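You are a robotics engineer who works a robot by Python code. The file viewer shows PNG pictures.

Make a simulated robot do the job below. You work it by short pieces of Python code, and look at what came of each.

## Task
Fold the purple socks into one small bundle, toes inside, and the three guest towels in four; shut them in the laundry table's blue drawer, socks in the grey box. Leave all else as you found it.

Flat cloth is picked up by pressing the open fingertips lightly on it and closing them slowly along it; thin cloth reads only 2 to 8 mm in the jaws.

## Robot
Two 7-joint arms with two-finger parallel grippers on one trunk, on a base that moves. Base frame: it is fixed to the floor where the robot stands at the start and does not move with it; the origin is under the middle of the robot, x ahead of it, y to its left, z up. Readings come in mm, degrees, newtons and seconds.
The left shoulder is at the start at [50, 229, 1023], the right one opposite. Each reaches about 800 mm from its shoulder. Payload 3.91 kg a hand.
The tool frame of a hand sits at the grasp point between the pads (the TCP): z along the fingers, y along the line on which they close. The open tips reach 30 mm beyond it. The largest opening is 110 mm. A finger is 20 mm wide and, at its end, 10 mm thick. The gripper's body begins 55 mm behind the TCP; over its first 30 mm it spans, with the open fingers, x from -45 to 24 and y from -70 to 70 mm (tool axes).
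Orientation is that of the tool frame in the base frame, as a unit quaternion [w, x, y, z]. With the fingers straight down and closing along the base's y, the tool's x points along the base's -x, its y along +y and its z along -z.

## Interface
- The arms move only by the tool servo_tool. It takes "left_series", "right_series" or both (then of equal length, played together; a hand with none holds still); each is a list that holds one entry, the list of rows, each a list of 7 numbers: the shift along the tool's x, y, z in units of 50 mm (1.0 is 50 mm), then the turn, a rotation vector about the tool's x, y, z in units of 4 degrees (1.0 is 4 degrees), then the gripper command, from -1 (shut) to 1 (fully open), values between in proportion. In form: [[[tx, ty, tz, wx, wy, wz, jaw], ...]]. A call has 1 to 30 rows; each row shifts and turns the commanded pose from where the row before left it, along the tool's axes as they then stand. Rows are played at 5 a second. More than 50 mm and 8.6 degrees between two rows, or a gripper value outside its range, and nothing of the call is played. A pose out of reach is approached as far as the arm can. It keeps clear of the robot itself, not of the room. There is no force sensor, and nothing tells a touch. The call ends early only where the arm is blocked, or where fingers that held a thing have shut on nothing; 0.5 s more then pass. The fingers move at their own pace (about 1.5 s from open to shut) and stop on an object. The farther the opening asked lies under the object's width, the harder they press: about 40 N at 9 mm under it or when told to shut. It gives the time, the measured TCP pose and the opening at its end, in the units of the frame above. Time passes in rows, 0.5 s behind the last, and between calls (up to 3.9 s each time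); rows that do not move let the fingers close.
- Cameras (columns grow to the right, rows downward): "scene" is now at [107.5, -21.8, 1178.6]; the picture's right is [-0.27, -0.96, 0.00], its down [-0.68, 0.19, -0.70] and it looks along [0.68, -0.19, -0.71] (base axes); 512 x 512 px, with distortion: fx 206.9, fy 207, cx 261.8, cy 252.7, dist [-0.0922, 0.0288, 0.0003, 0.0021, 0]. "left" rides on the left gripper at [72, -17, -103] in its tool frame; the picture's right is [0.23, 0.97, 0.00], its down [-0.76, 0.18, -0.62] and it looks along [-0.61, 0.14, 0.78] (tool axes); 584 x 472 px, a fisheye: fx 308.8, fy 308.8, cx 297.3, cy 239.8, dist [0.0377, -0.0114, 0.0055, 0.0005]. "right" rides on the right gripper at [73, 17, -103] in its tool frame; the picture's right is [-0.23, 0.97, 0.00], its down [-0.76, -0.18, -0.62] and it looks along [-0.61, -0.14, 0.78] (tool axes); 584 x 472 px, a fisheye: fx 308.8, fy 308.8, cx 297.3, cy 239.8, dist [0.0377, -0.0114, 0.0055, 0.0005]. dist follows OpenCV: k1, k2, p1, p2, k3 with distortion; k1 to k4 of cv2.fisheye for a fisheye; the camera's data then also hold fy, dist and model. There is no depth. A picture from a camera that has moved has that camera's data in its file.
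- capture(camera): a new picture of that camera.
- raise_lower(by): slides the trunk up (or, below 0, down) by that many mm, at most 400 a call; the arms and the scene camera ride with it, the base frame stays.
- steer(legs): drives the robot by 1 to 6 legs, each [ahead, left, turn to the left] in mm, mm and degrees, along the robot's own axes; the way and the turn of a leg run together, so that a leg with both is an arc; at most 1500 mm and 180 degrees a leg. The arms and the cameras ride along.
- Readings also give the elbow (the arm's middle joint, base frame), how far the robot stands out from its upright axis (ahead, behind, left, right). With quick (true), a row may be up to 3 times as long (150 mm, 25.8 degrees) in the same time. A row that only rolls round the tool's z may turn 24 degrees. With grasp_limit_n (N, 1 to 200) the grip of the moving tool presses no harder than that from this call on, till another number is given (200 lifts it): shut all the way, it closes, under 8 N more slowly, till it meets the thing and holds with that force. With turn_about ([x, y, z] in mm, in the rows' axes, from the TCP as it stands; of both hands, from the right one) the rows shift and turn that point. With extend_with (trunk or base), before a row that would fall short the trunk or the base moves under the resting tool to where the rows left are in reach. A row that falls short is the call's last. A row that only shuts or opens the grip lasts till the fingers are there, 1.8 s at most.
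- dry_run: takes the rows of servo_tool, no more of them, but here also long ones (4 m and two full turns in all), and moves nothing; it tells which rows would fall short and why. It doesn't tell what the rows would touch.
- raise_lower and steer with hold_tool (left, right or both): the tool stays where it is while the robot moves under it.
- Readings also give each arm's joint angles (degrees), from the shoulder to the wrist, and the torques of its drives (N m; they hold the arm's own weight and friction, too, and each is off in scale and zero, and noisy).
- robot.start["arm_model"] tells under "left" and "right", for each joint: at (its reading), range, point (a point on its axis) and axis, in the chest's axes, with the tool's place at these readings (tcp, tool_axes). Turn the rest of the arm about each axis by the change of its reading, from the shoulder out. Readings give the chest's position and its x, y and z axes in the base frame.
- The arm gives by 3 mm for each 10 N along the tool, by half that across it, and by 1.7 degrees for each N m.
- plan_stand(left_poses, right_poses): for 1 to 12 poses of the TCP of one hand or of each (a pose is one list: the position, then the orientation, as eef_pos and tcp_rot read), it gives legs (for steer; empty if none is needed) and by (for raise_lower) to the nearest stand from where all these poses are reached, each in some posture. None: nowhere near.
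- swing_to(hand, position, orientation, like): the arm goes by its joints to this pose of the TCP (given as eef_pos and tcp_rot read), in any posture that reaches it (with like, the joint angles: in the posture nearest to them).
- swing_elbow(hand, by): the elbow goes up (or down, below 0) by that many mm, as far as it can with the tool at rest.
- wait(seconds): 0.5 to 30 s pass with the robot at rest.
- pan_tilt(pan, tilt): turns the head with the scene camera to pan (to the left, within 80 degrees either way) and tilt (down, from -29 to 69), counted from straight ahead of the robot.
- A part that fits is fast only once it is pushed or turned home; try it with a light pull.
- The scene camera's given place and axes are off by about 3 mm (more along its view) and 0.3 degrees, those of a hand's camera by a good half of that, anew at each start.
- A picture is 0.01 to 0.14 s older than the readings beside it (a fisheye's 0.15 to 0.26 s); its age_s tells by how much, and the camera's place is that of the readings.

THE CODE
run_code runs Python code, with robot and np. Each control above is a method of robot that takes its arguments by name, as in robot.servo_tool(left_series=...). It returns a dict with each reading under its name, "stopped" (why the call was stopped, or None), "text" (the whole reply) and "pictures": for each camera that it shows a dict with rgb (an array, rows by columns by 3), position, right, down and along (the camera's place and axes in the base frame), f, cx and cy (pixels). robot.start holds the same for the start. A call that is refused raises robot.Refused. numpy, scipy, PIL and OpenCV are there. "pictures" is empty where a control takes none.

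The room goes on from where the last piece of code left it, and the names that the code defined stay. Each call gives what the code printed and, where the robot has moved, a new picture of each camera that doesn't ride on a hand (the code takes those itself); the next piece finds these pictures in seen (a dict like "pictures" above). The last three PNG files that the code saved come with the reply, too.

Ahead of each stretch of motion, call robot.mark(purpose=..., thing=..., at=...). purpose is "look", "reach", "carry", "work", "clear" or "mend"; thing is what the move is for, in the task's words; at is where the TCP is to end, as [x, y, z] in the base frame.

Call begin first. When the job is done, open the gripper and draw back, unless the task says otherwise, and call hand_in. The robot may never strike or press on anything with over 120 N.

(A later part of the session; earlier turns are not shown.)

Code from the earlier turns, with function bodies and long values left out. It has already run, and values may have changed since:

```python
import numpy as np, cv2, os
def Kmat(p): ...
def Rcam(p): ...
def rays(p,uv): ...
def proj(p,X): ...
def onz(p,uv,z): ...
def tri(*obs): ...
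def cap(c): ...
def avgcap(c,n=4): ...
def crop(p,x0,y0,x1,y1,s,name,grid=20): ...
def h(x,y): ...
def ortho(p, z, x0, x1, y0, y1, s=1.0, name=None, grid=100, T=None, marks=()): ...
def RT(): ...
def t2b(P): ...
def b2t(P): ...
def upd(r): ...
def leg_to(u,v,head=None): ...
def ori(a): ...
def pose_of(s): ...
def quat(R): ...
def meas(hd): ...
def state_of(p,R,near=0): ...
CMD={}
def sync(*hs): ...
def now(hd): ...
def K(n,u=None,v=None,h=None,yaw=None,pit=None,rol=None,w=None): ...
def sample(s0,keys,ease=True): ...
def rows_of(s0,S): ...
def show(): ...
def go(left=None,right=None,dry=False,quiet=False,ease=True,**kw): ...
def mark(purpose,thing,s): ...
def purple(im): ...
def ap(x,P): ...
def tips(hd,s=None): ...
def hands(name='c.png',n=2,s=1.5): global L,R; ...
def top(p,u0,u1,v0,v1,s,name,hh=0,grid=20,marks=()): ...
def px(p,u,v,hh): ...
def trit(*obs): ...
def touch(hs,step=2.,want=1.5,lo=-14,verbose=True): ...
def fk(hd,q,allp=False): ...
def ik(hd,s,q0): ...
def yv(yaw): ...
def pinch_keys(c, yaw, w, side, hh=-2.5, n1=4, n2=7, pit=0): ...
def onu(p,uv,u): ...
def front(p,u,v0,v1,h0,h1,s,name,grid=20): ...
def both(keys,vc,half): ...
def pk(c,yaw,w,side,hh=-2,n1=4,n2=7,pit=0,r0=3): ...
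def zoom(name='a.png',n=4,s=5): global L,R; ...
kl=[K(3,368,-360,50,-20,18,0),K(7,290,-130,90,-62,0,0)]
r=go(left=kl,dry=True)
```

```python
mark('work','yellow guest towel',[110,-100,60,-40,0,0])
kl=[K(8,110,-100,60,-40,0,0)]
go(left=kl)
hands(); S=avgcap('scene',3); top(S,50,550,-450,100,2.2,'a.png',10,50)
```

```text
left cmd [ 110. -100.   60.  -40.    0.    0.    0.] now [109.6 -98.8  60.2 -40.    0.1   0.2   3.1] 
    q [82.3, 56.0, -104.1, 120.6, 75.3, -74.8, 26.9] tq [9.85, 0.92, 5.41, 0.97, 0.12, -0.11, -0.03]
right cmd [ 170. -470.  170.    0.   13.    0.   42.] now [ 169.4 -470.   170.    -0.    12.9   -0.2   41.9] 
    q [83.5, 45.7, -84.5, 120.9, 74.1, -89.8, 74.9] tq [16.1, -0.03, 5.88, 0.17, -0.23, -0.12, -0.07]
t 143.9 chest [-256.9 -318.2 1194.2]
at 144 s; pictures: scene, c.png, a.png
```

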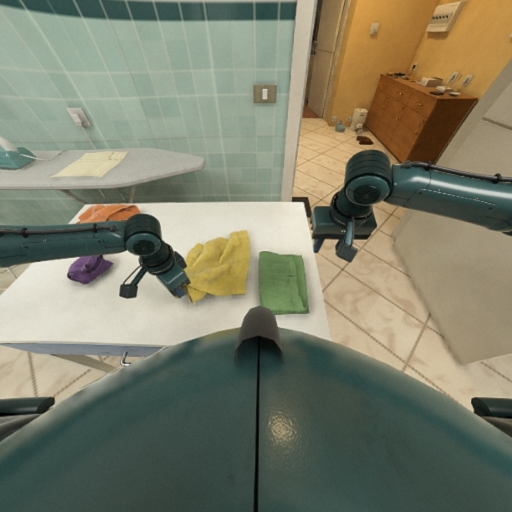

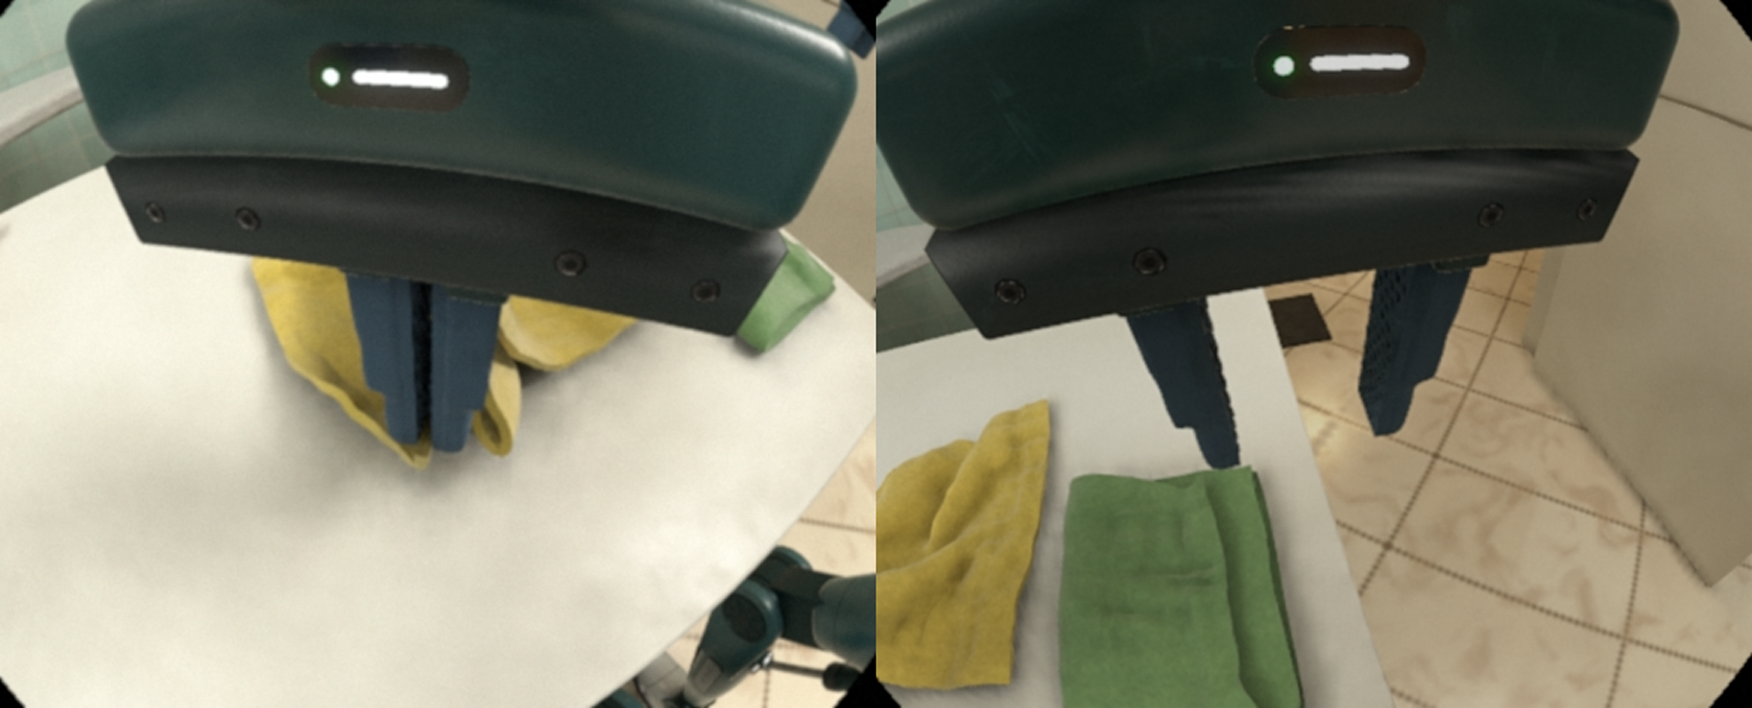

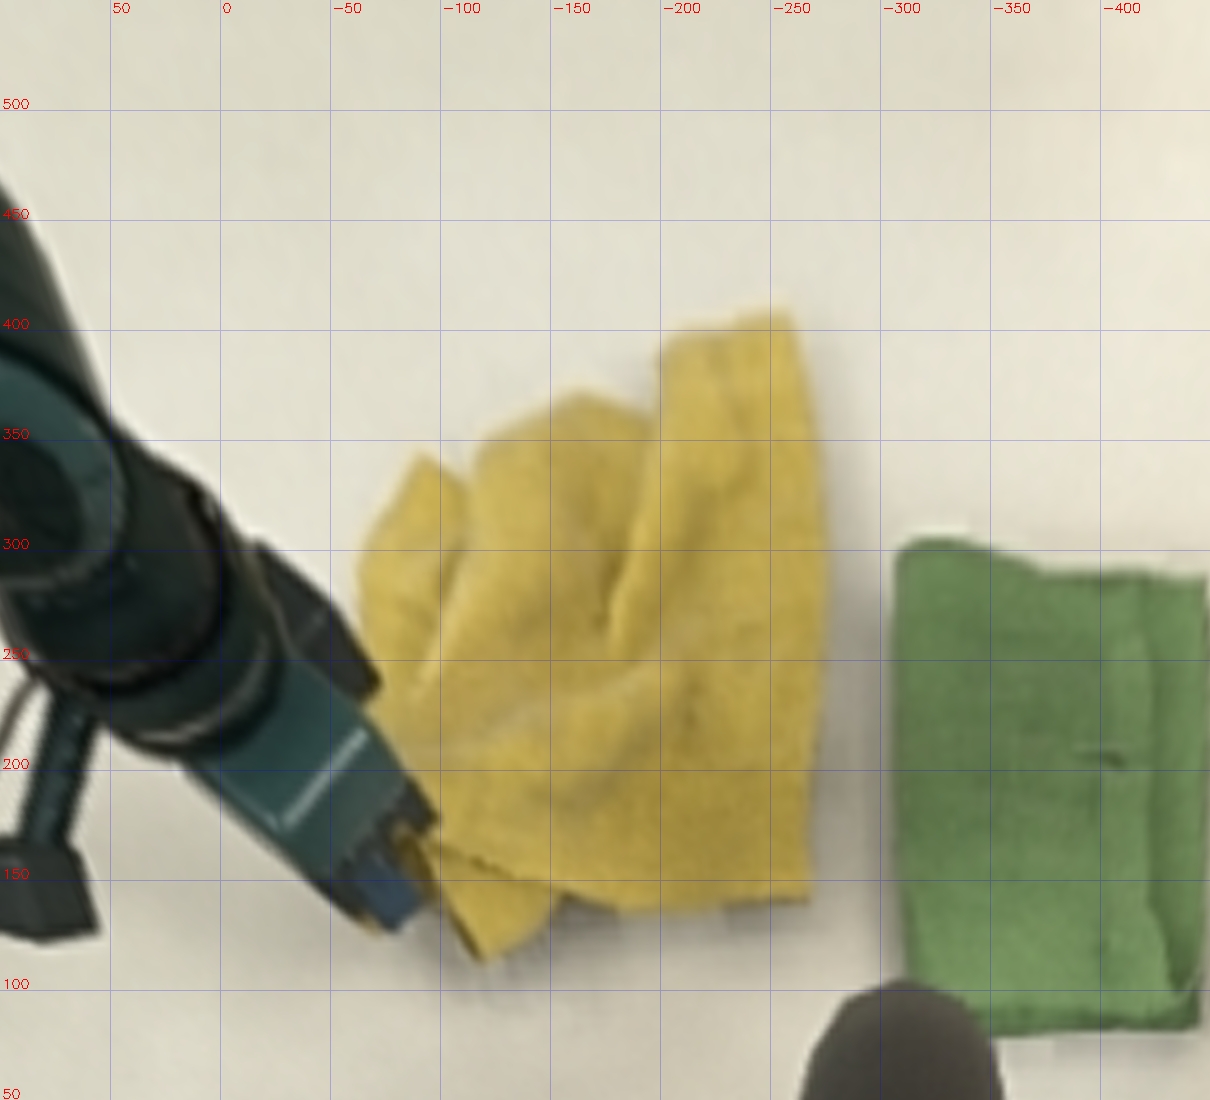

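```python
go(left=[K(6,55,-20,60,-35,0,0)],quiet=True)
mark('reach','yellow guest towel',[280,-85,0,160])
r=upd(robot.steer(legs=[leg_to(-257,-125)],hold_tool='left')); print(r['stopped']); sync(); show()
hands(); S=avgcap('scene',3); top(S,0,500,-400,150,2.2,'a.png',5,50)
```

```text
None
left cmd [ 55.5 -18.9  59.6 -35.    0.1   0.    0. ] now [ 55.5 -18.9  59.6 -35.    0.1   0.    3.1] 
    q [79.0, 36.7, -102.9, 126.2, 71.0, -79.9, 57.2] tq [10.23, 0.44, 5.01, 1.69, 0.05, -0.06, 0.01]
right cmd [ 168.5 -276.2  170.1   -0.3   12.8   -0.1   42. ] now [ 168.5 -276.2  170.1   -0.3   12.8   -0.1   41.9] 
    q [83.6, 45.7, -84.4, 120.9, 74.2, -90.0, 74.9] tq [15.81, 0.67, 5.92, 0.15, -0.2, -0.07, -0.09]
t 150.2 chest [-257.4 -123.  1192.8]
at 150 s; pictures: scene, c.png, a.png
```

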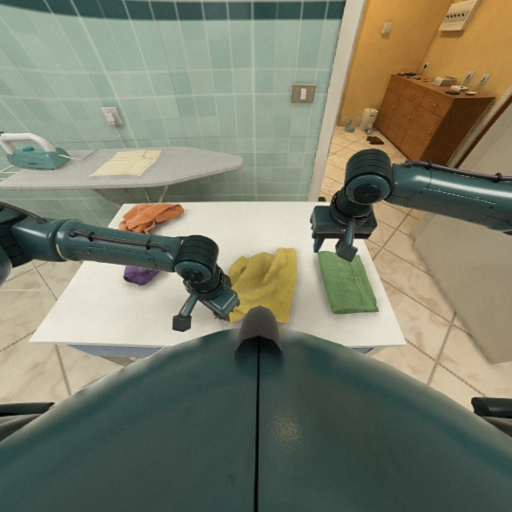

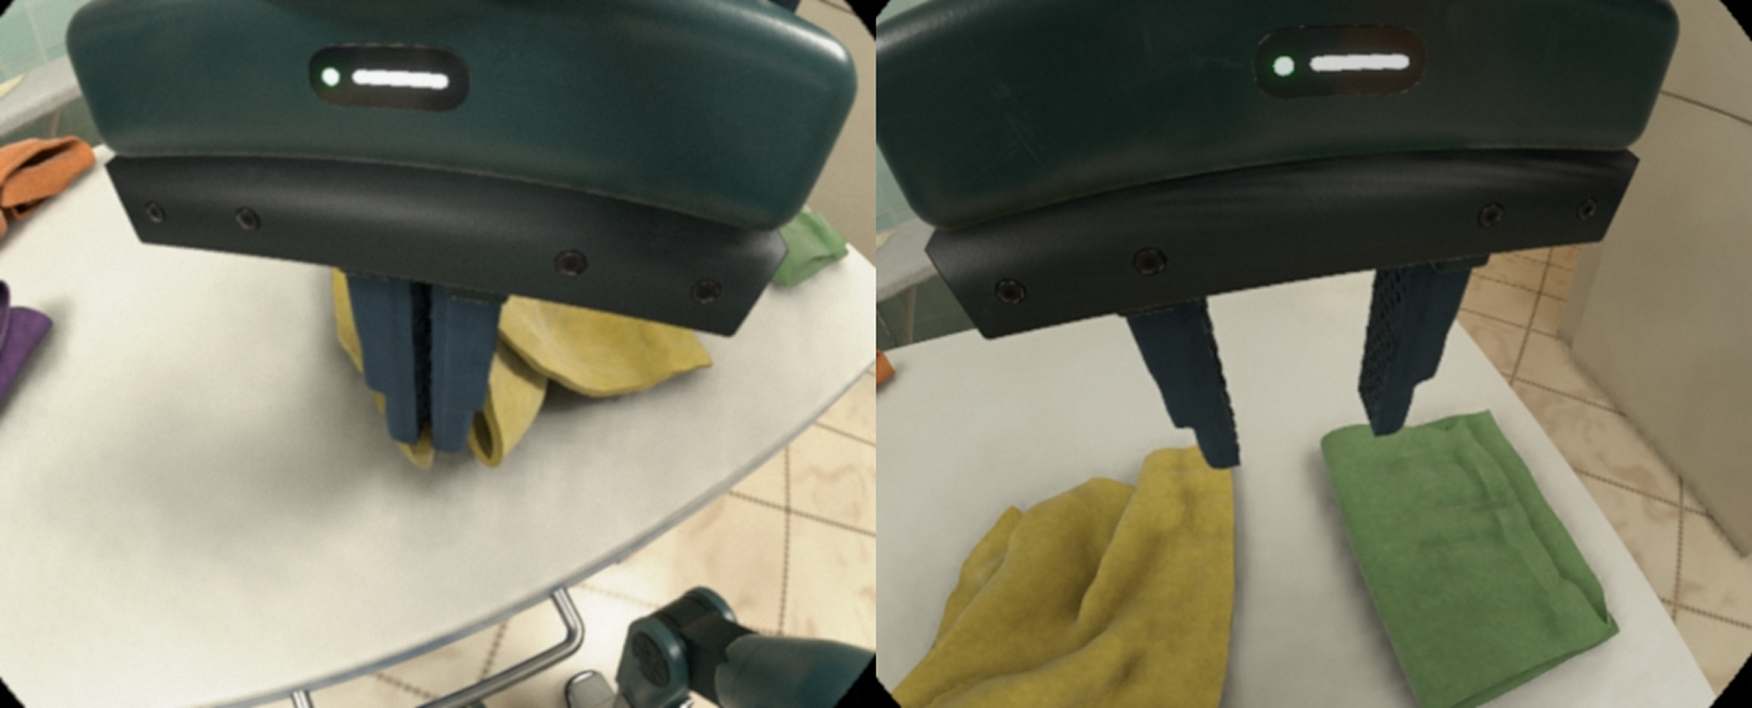

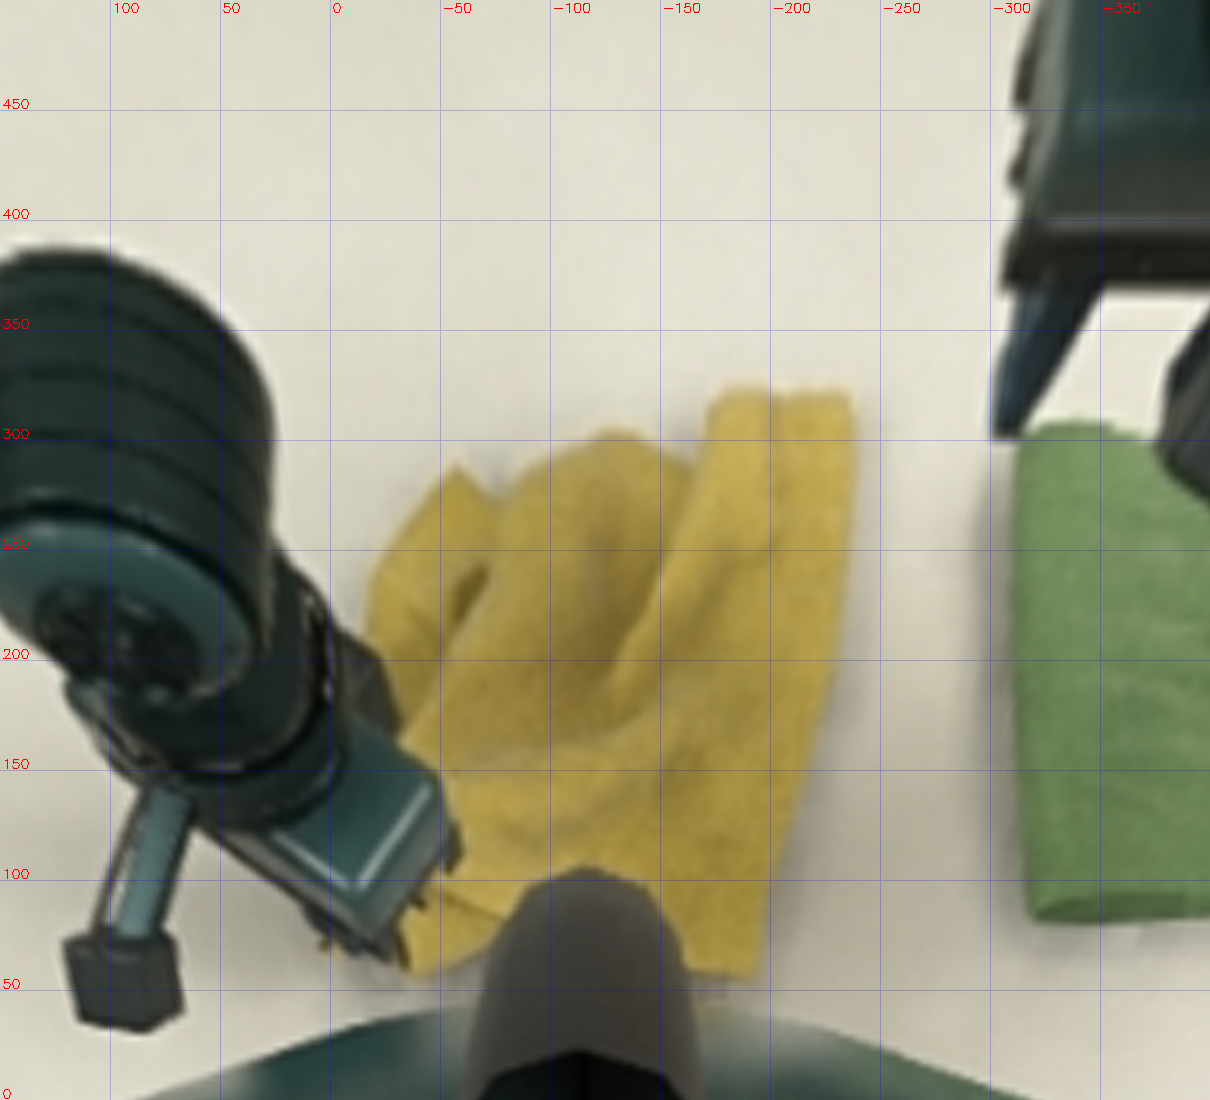

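```python
kl=[K(3,58,-20,25),K(4,w=30),K(3,58,-30,80,w=40),K(9,68,-186,75,-9,0,0,w=42),K(5,68,-188,40)]
kr=[K(19,290,-235,75,135,0,0,w=42),K(5,302,-228,40,170,0,0)]
S_l=sample(CMD['left'],kl); S_r=sample(CMD['right'],kr)
S_r[:,3]=np.linspace(CMD['right'][3],171,25)[1:]
r=go(left=S_l,right=S_r,dry=True)
if 'every row' in r['text']:
    mark('reach','yellow guest towel',[302,-228,0,171])
    go(left=S_l,right=S_r)
    hands()
    top(L,0,160,-280,-100,4,'a.png',3,marks=[b2t(x) for t in tips('left') for x in t])
    top(R,220,380,-320,-140,4,'b.png',3,marks=[b2t(x) for t in tips('right') for x in t])
```

```text
left rows 24 max step 26.7 mm 4.3 deg
right rows 24 max step 10.4 mm 7.2 deg
every row is in reach
left cmd [  68. -188.   40.   -9.    0.    0.   42.] now [  68.4 -187.4   40.2   -9.    -0.2    0.2   43.1] 
    q [73.7, 4.1, -99.0, 99.4, 72.3, -83.2, 88.7] tq [12.08, -0.95, 5.89, 2.1, 0.03, 0.07, -0.07]
right cmd [ 302. -228.   40.  171.    0.    0.   42.] now [ 301.9 -227.6   39.2  171.2   -0.     0.    41.9] 
    q [77.4, 17.6, -94.1, 63.0, 82.8, -77.6, -124.6] tq [22.69, 0.18, 5.49, 0.42, -0.05, -0.17, -0.06]
t 155.5 chest [-257.4 -122.9 1192.9]
at 155 s; pictures: scene, c.png, a.png, b.png
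```

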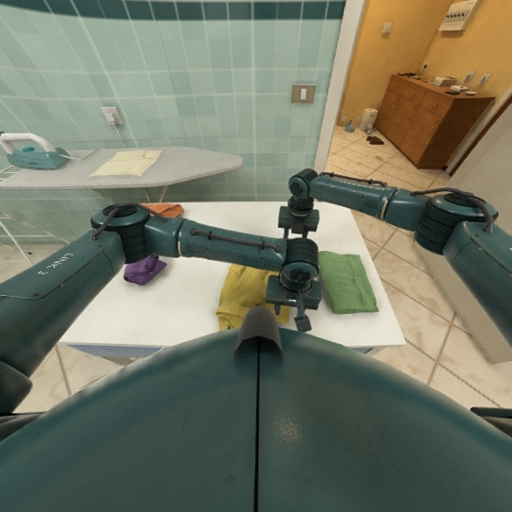

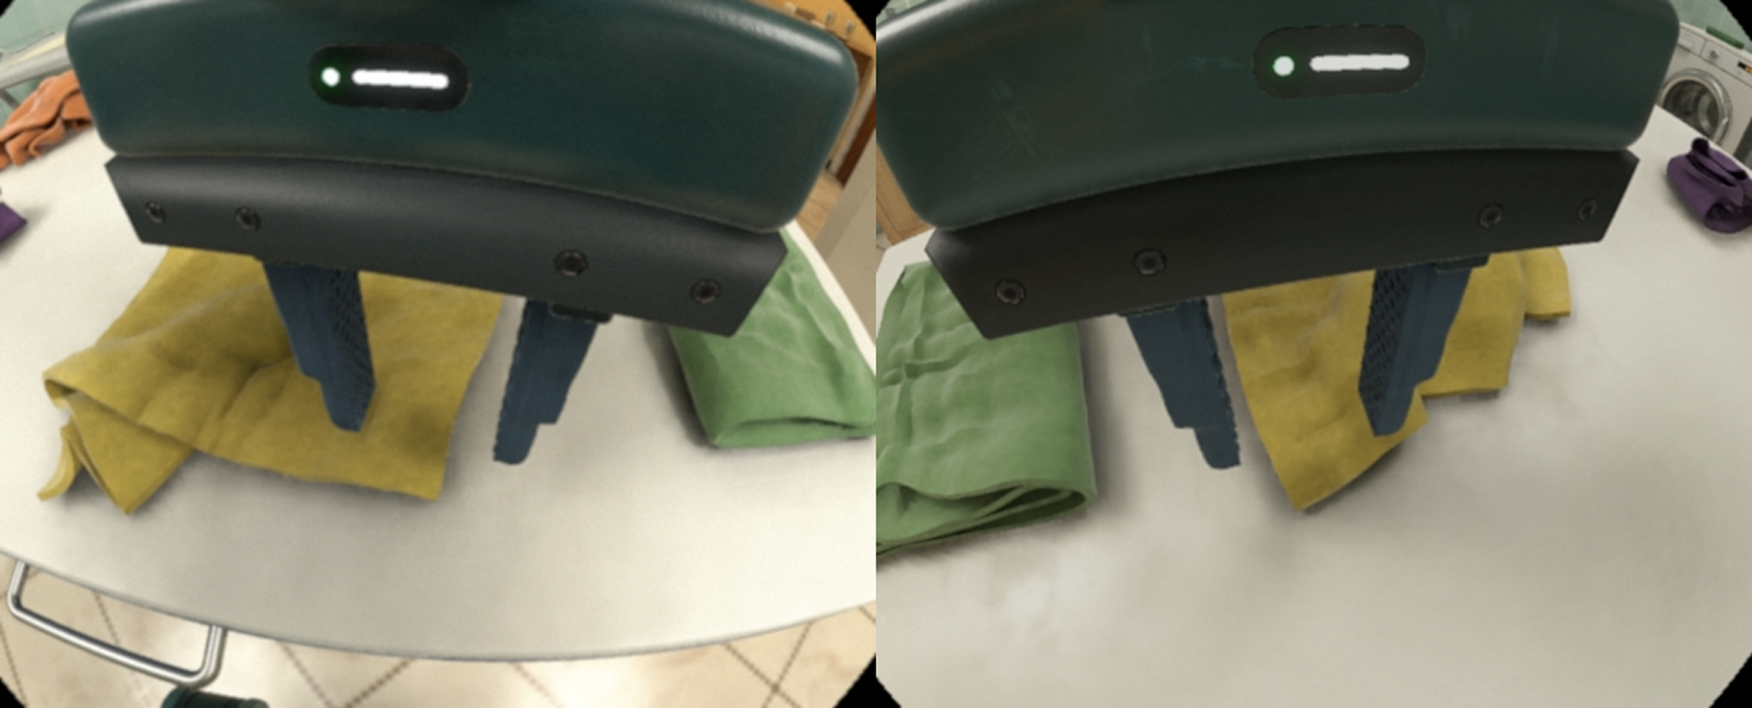

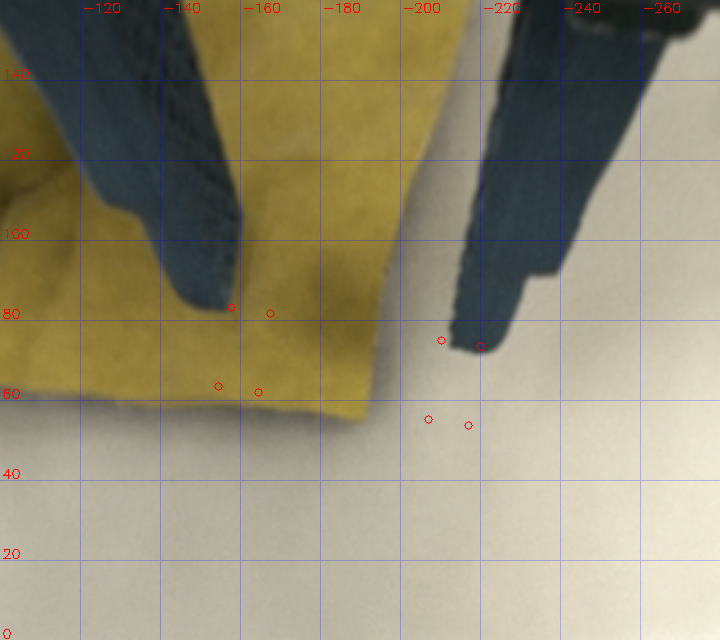

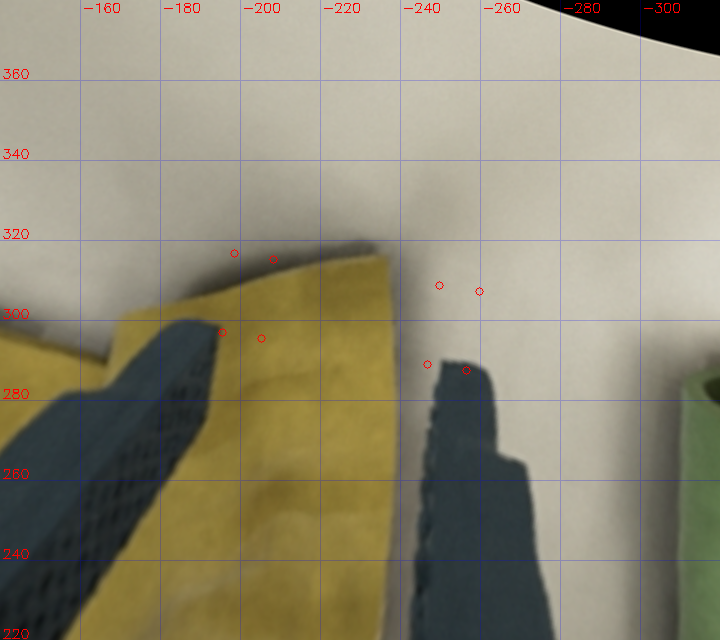

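```python
go(left=pk((71,-187),-7,42,+1,hh=-1,r0=3),right=pk((301,-232),178,42,-1,hh=-1.5,r0=3),ease=False)
zoom()
```

```text
left cmd [  73.3 -168.1   -1.    -7.     0.     1.5    0. ] now [  73.6 -170.6    2.7   -7.1    0.4    1.5    8.7] 
    q [70.4, 5.8, -102.1, 97.5, 68.1, -80.8, 88.7] tq [9.0, 1.0, 1.9, 1.1, 0.1, -0.52, -0.1]
right cmd [ 301.7 -213.    -1.5  178.     0.    -1.5    0. ] now [ 301.1 -213.3    0.   177.9   -0.3   -1.5    3.4] 
    q [73.1, 14.6, -93.9, 58.1, 81.0, -73.2, -132.8] tq [20.18, -0.24, 4.06, 0.54, -0.15, 0.06, -0.12]
t 158.2 chest [-258. -123. 1193.]
at 158 s; pictures: scene, a.png
```

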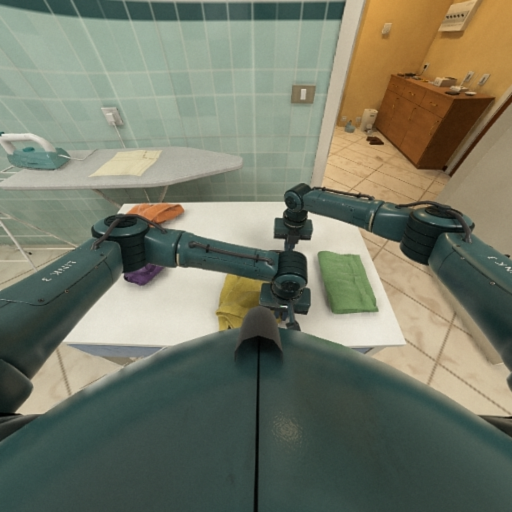

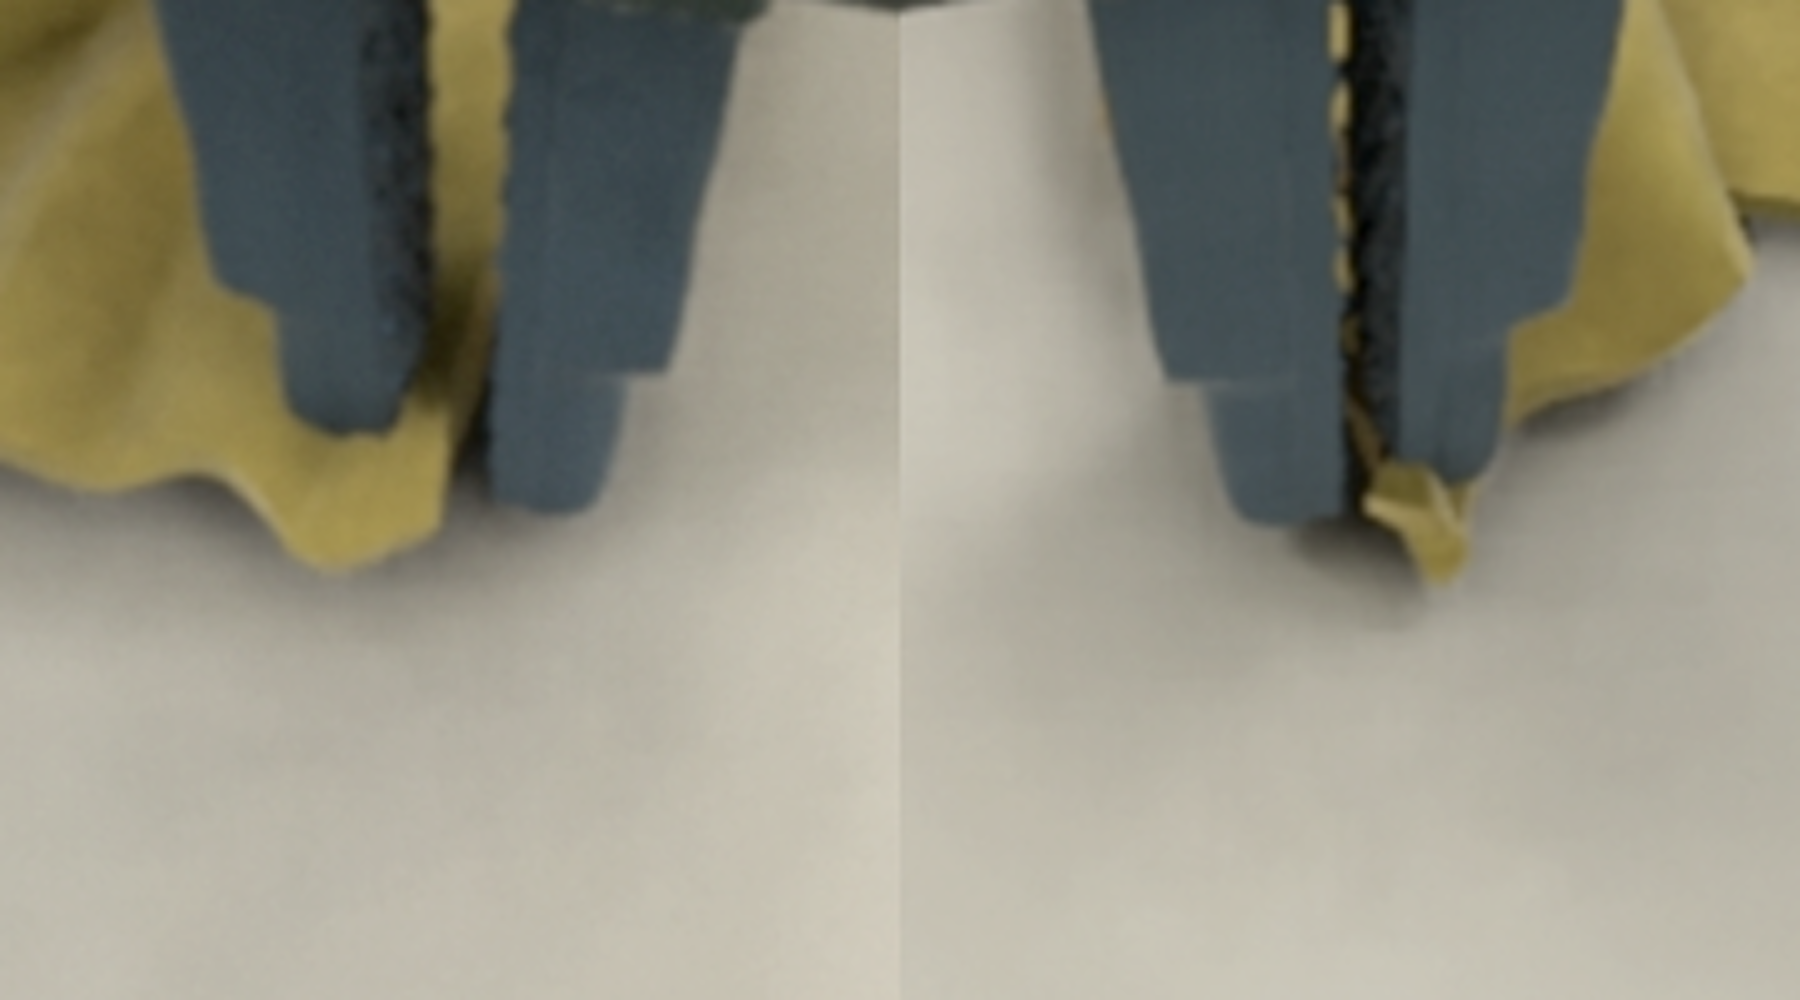

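```python
mark('work','yellow guest towel',[285,-32,440,-90,0,32])
go(left=[K(4,78,-165,45,-9,0,0)],right=[K(4,300,-213,45,173,0,0)])
zoom()
```

```text
left cmd [  78. -165.   45.   -9.    0.    0.    0.] now [  78.2 -164.4   45.1   -8.8    0.1    0.2    2.5] 
    q [74.9, 8.4, -98.9, 102.4, 72.8, -82.9, 87.5] tq [12.35, -0.58, 5.55, 1.82, -0.02, -0.05, -0.06]
right cmd [ 300. -213.   45.  173.    0.    0.    0.] now [ 300.  -212.7   44.7  173.     0.2   -0.1    3.4] 
    q [78.1, 15.9, -94.2, 62.7, 83.4, -78.3, -125.1] tq [23.08, -0.65, 5.38, 0.45, -0.09, -0.26, -0.08]
t 159.5 chest [-257.2 -123.  1192.2]
at 159 s; pictures: scene, a.png
```

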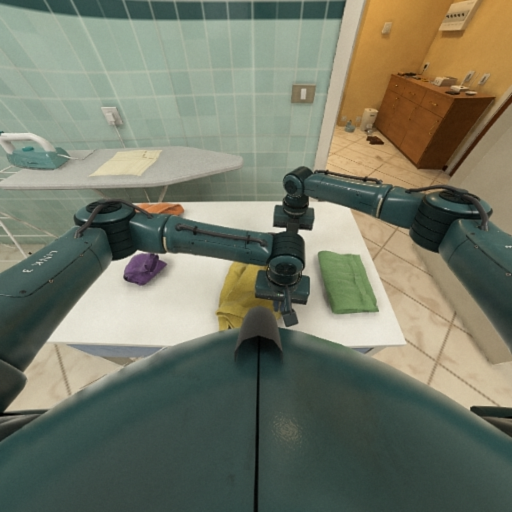

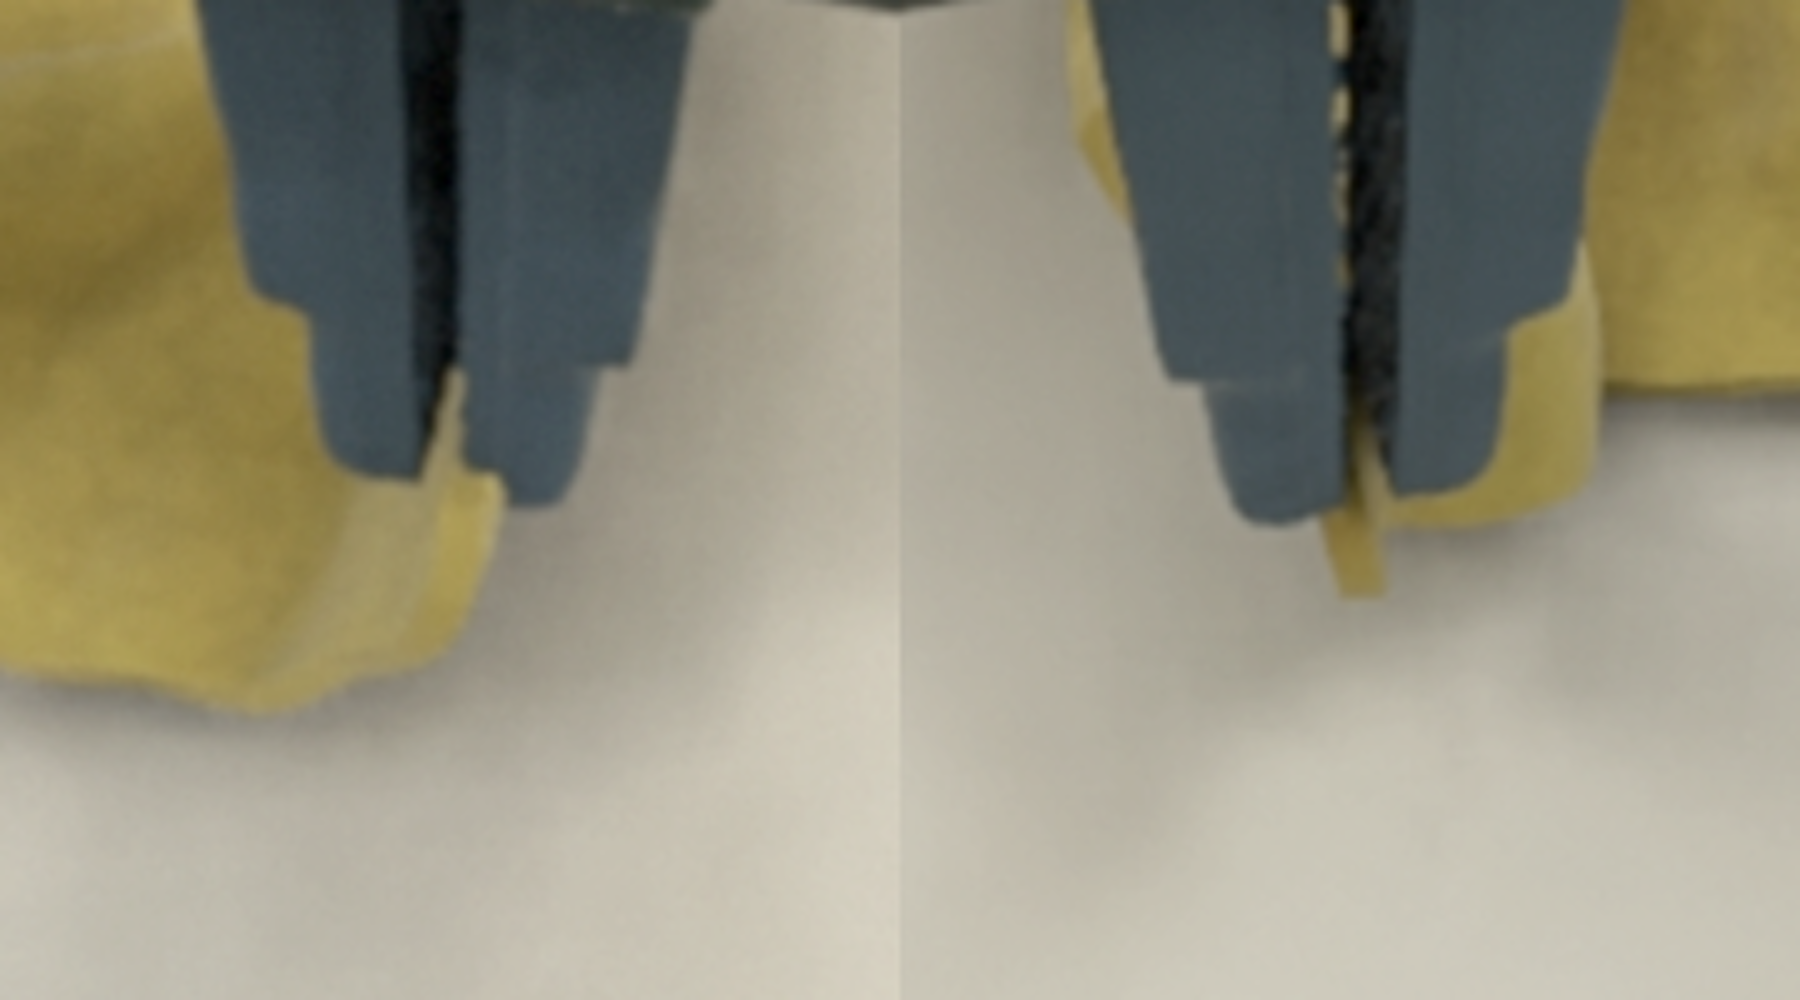

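```python
def pair(keys,s0):
    # keys: n, mid u, mid v, h, angle of the edge (left->right hand), half spacing, tilt
    M=sample(s0,[(k[0],list(k[1:])) for k in keys]); Ls=[];Rs=[]
    for u,v,hh,a,hf,t,_ in M:
        d=np.array([np.cos(np.radians(a)),np.sin(np.radians(a))])
        Ls.append([u-hf*d[0],v-hf*d[1],hh,a,0,t,0]); Rs.append([u+hf*d[0],v+hf*d[1],hh,a+180,0,-t,0])
    return np.array(Ls),np.array(Rs)
def pair_from_now(keys):
    l,r_=CMD['left'],CMD['right']; d=r_[:2]-l[:2]; a=np.degrees(np.arctan2(d[1],d[0])); a+=360*np.round((l[3]-a)/360)
    s0=[*((l[:2]+r_[:2])/2),(l[2]+r_[2])/2,a,np.linalg.norm(d)/2,(l[5]-r_[5])/2,0]
    Ls,Rs=pair([list(k)+[0] for k in keys],s0)
    dd=np.array([np.cos(np.radians(a)),np.sin(np.radians(a))])
    l0=np.array([*(np.array(s0[:2])-s0[4]*dd),s0[2],a,0,s0[5],0]); r0=np.array([*(np.array(s0[:2])+s0[4]*dd),s0[2],a+180,0,-s0[5],0])
    f=np.clip(1-np.arange(1,len(Ls)+1)/(len(Ls)*.7),0,1)[:,None]
    return dict(left=Ls+f*(l-l0),right=Rs+f*(r_-r0))
VC=-148
kk=pair_from_now([(8,235,-150,240,-55,110,6),(9,285,VC,440,-90,112,32)])
r=go(**kk,dry=True)
if 'every row' in r['text']:
    go(**kk)
    hands(); S=avgcap('scene',2); front(S,290,VC-200,VC+200,-20,500,2,'b.png')
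```

```text
left rows 17 max step 35.1 mm 6.6 deg
right rows 17 max step 28.6 mm 6.8 deg
every row is in reach
left cmd [285. -36. 440. -90.   0.  32.   0.] now [285.2 -36.3 440.5 -89.8  -0.1  32.    2.5] 
    q [114.1, 24.6, -78.9, 88.3, 82.4, -97.6, -27.6] tq [13.48, 0.25, 5.37, -1.56, -0.65, 0.36, -0.1]
right cmd [ 285. -260.  440.   90.    0.  -32.    0.] now [ 284.4 -259.6  439.5   89.9    0.1  -31.8    2.8] 
    q [113.9, 32.7, -78.8, 92.1, 83.5, -97.2, -31.6] tq [18.55, -1.08, 5.66, -3.0, -0.51, 0.17, -0.09]
t 163.4 chest [-257.2 -122.8 1191.7]
at 165 s; pictures: scene, c.png, b.png
```

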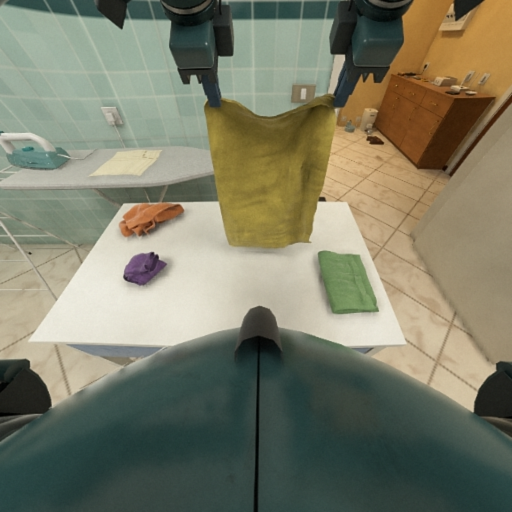

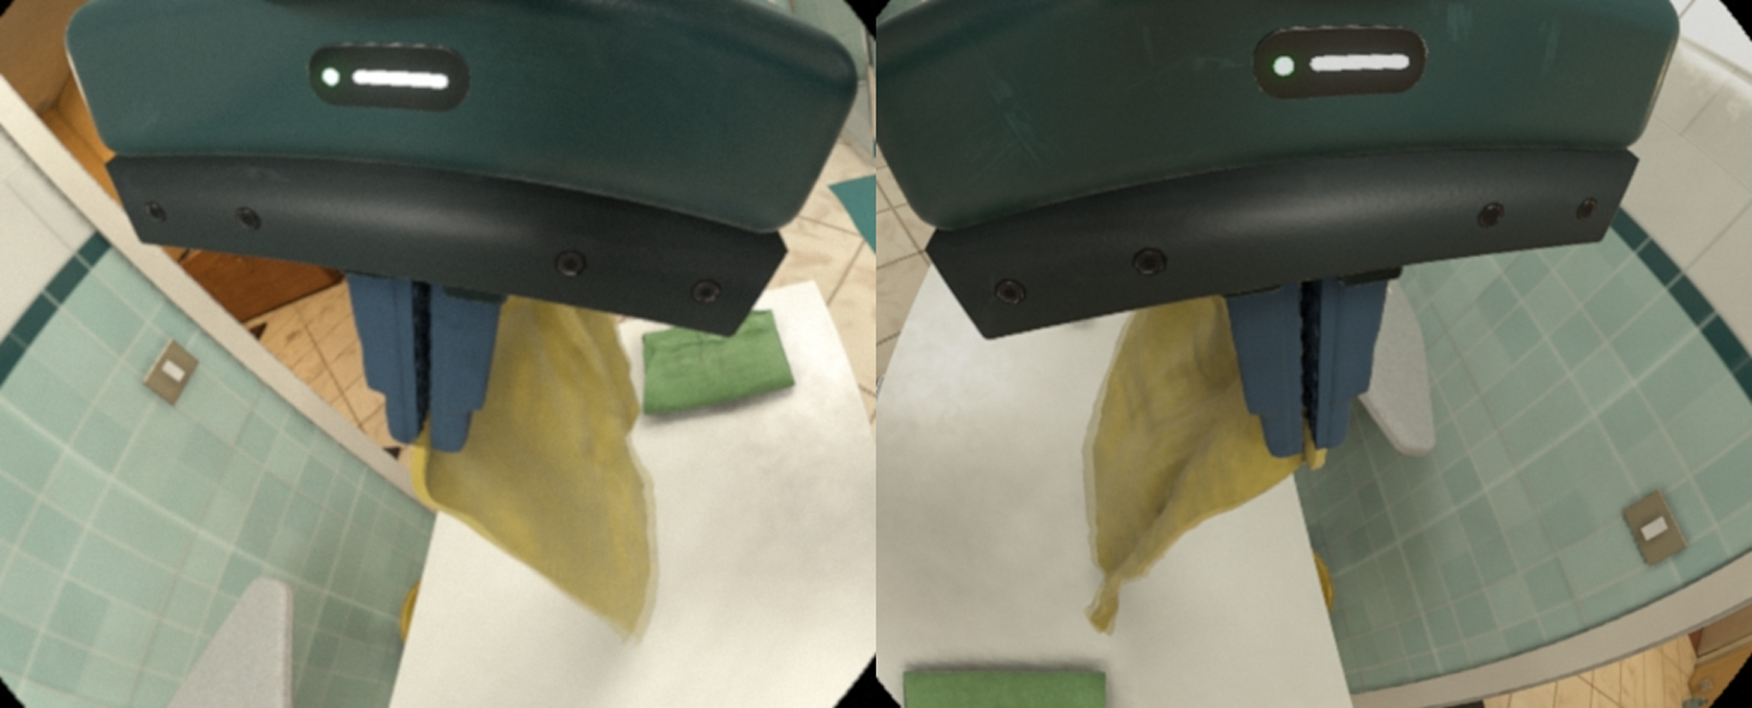

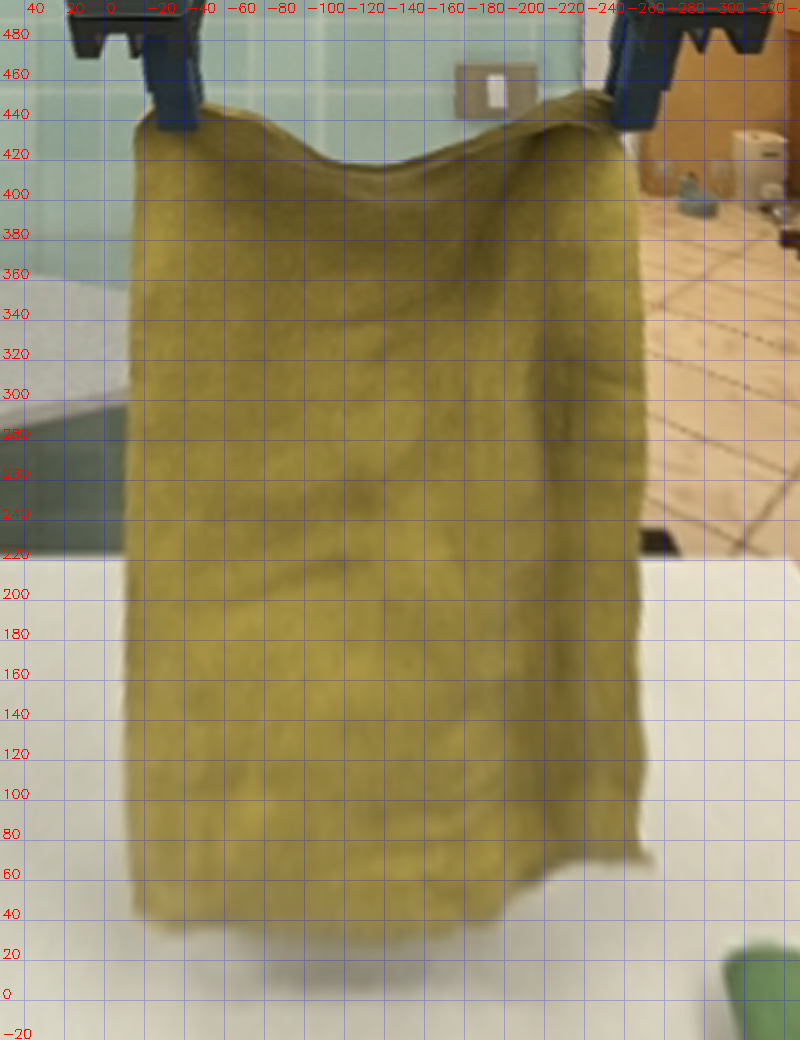

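```python
VC=-149
kk=both([(4,270,405,30,0),(5,152,335,22,0),(4,82,288,14,0)],VC,118)
r=go(**kk,dry=True)
if 'every row' in r['text']:
    mark('work','yellow guest towel',[82,VC+118,288,-90,0,14])
    go(**kk)
    hands(); top(L,0,400,VC-200,VC+200,2.2,'a.png',2); top(R,0,400,VC-200,VC+200,2.2,'b.png',2)
```

```text
left rows 13 max step 31.5 mm 2.4 deg
right rows 13 max step 31.5 mm 2.4 deg
every row is in reach
left cmd [ 82. -31. 288. -90.   0.  14.   0.] now [ 82.1 -31.5 288.1 -90.1  -0.1  14.2   2.5] 
    q [104.4, 34.5, -79.8, 130.1, 96.8, -97.9, 6.0] tq [9.61, 0.58, 4.75, -2.28, -0.1, -0.11, -0.18]
right cmd [  82. -267.  288.   90.    0.  -14.    0.] now [  81.6 -266.7  287.2   89.9    0.1  -14.     2.8] 
    q [103.9, 46.6, -78.8, 134.6, 97.7, -97.8, -1.3] tq [12.98, -1.37, 4.77, -3.21, -0.13, -0.24, -0.13]
t 170.0 chest [-257.6 -122.9 1192.9]
at 171 s; pictures: scene, c.png, a.png, b.png
```

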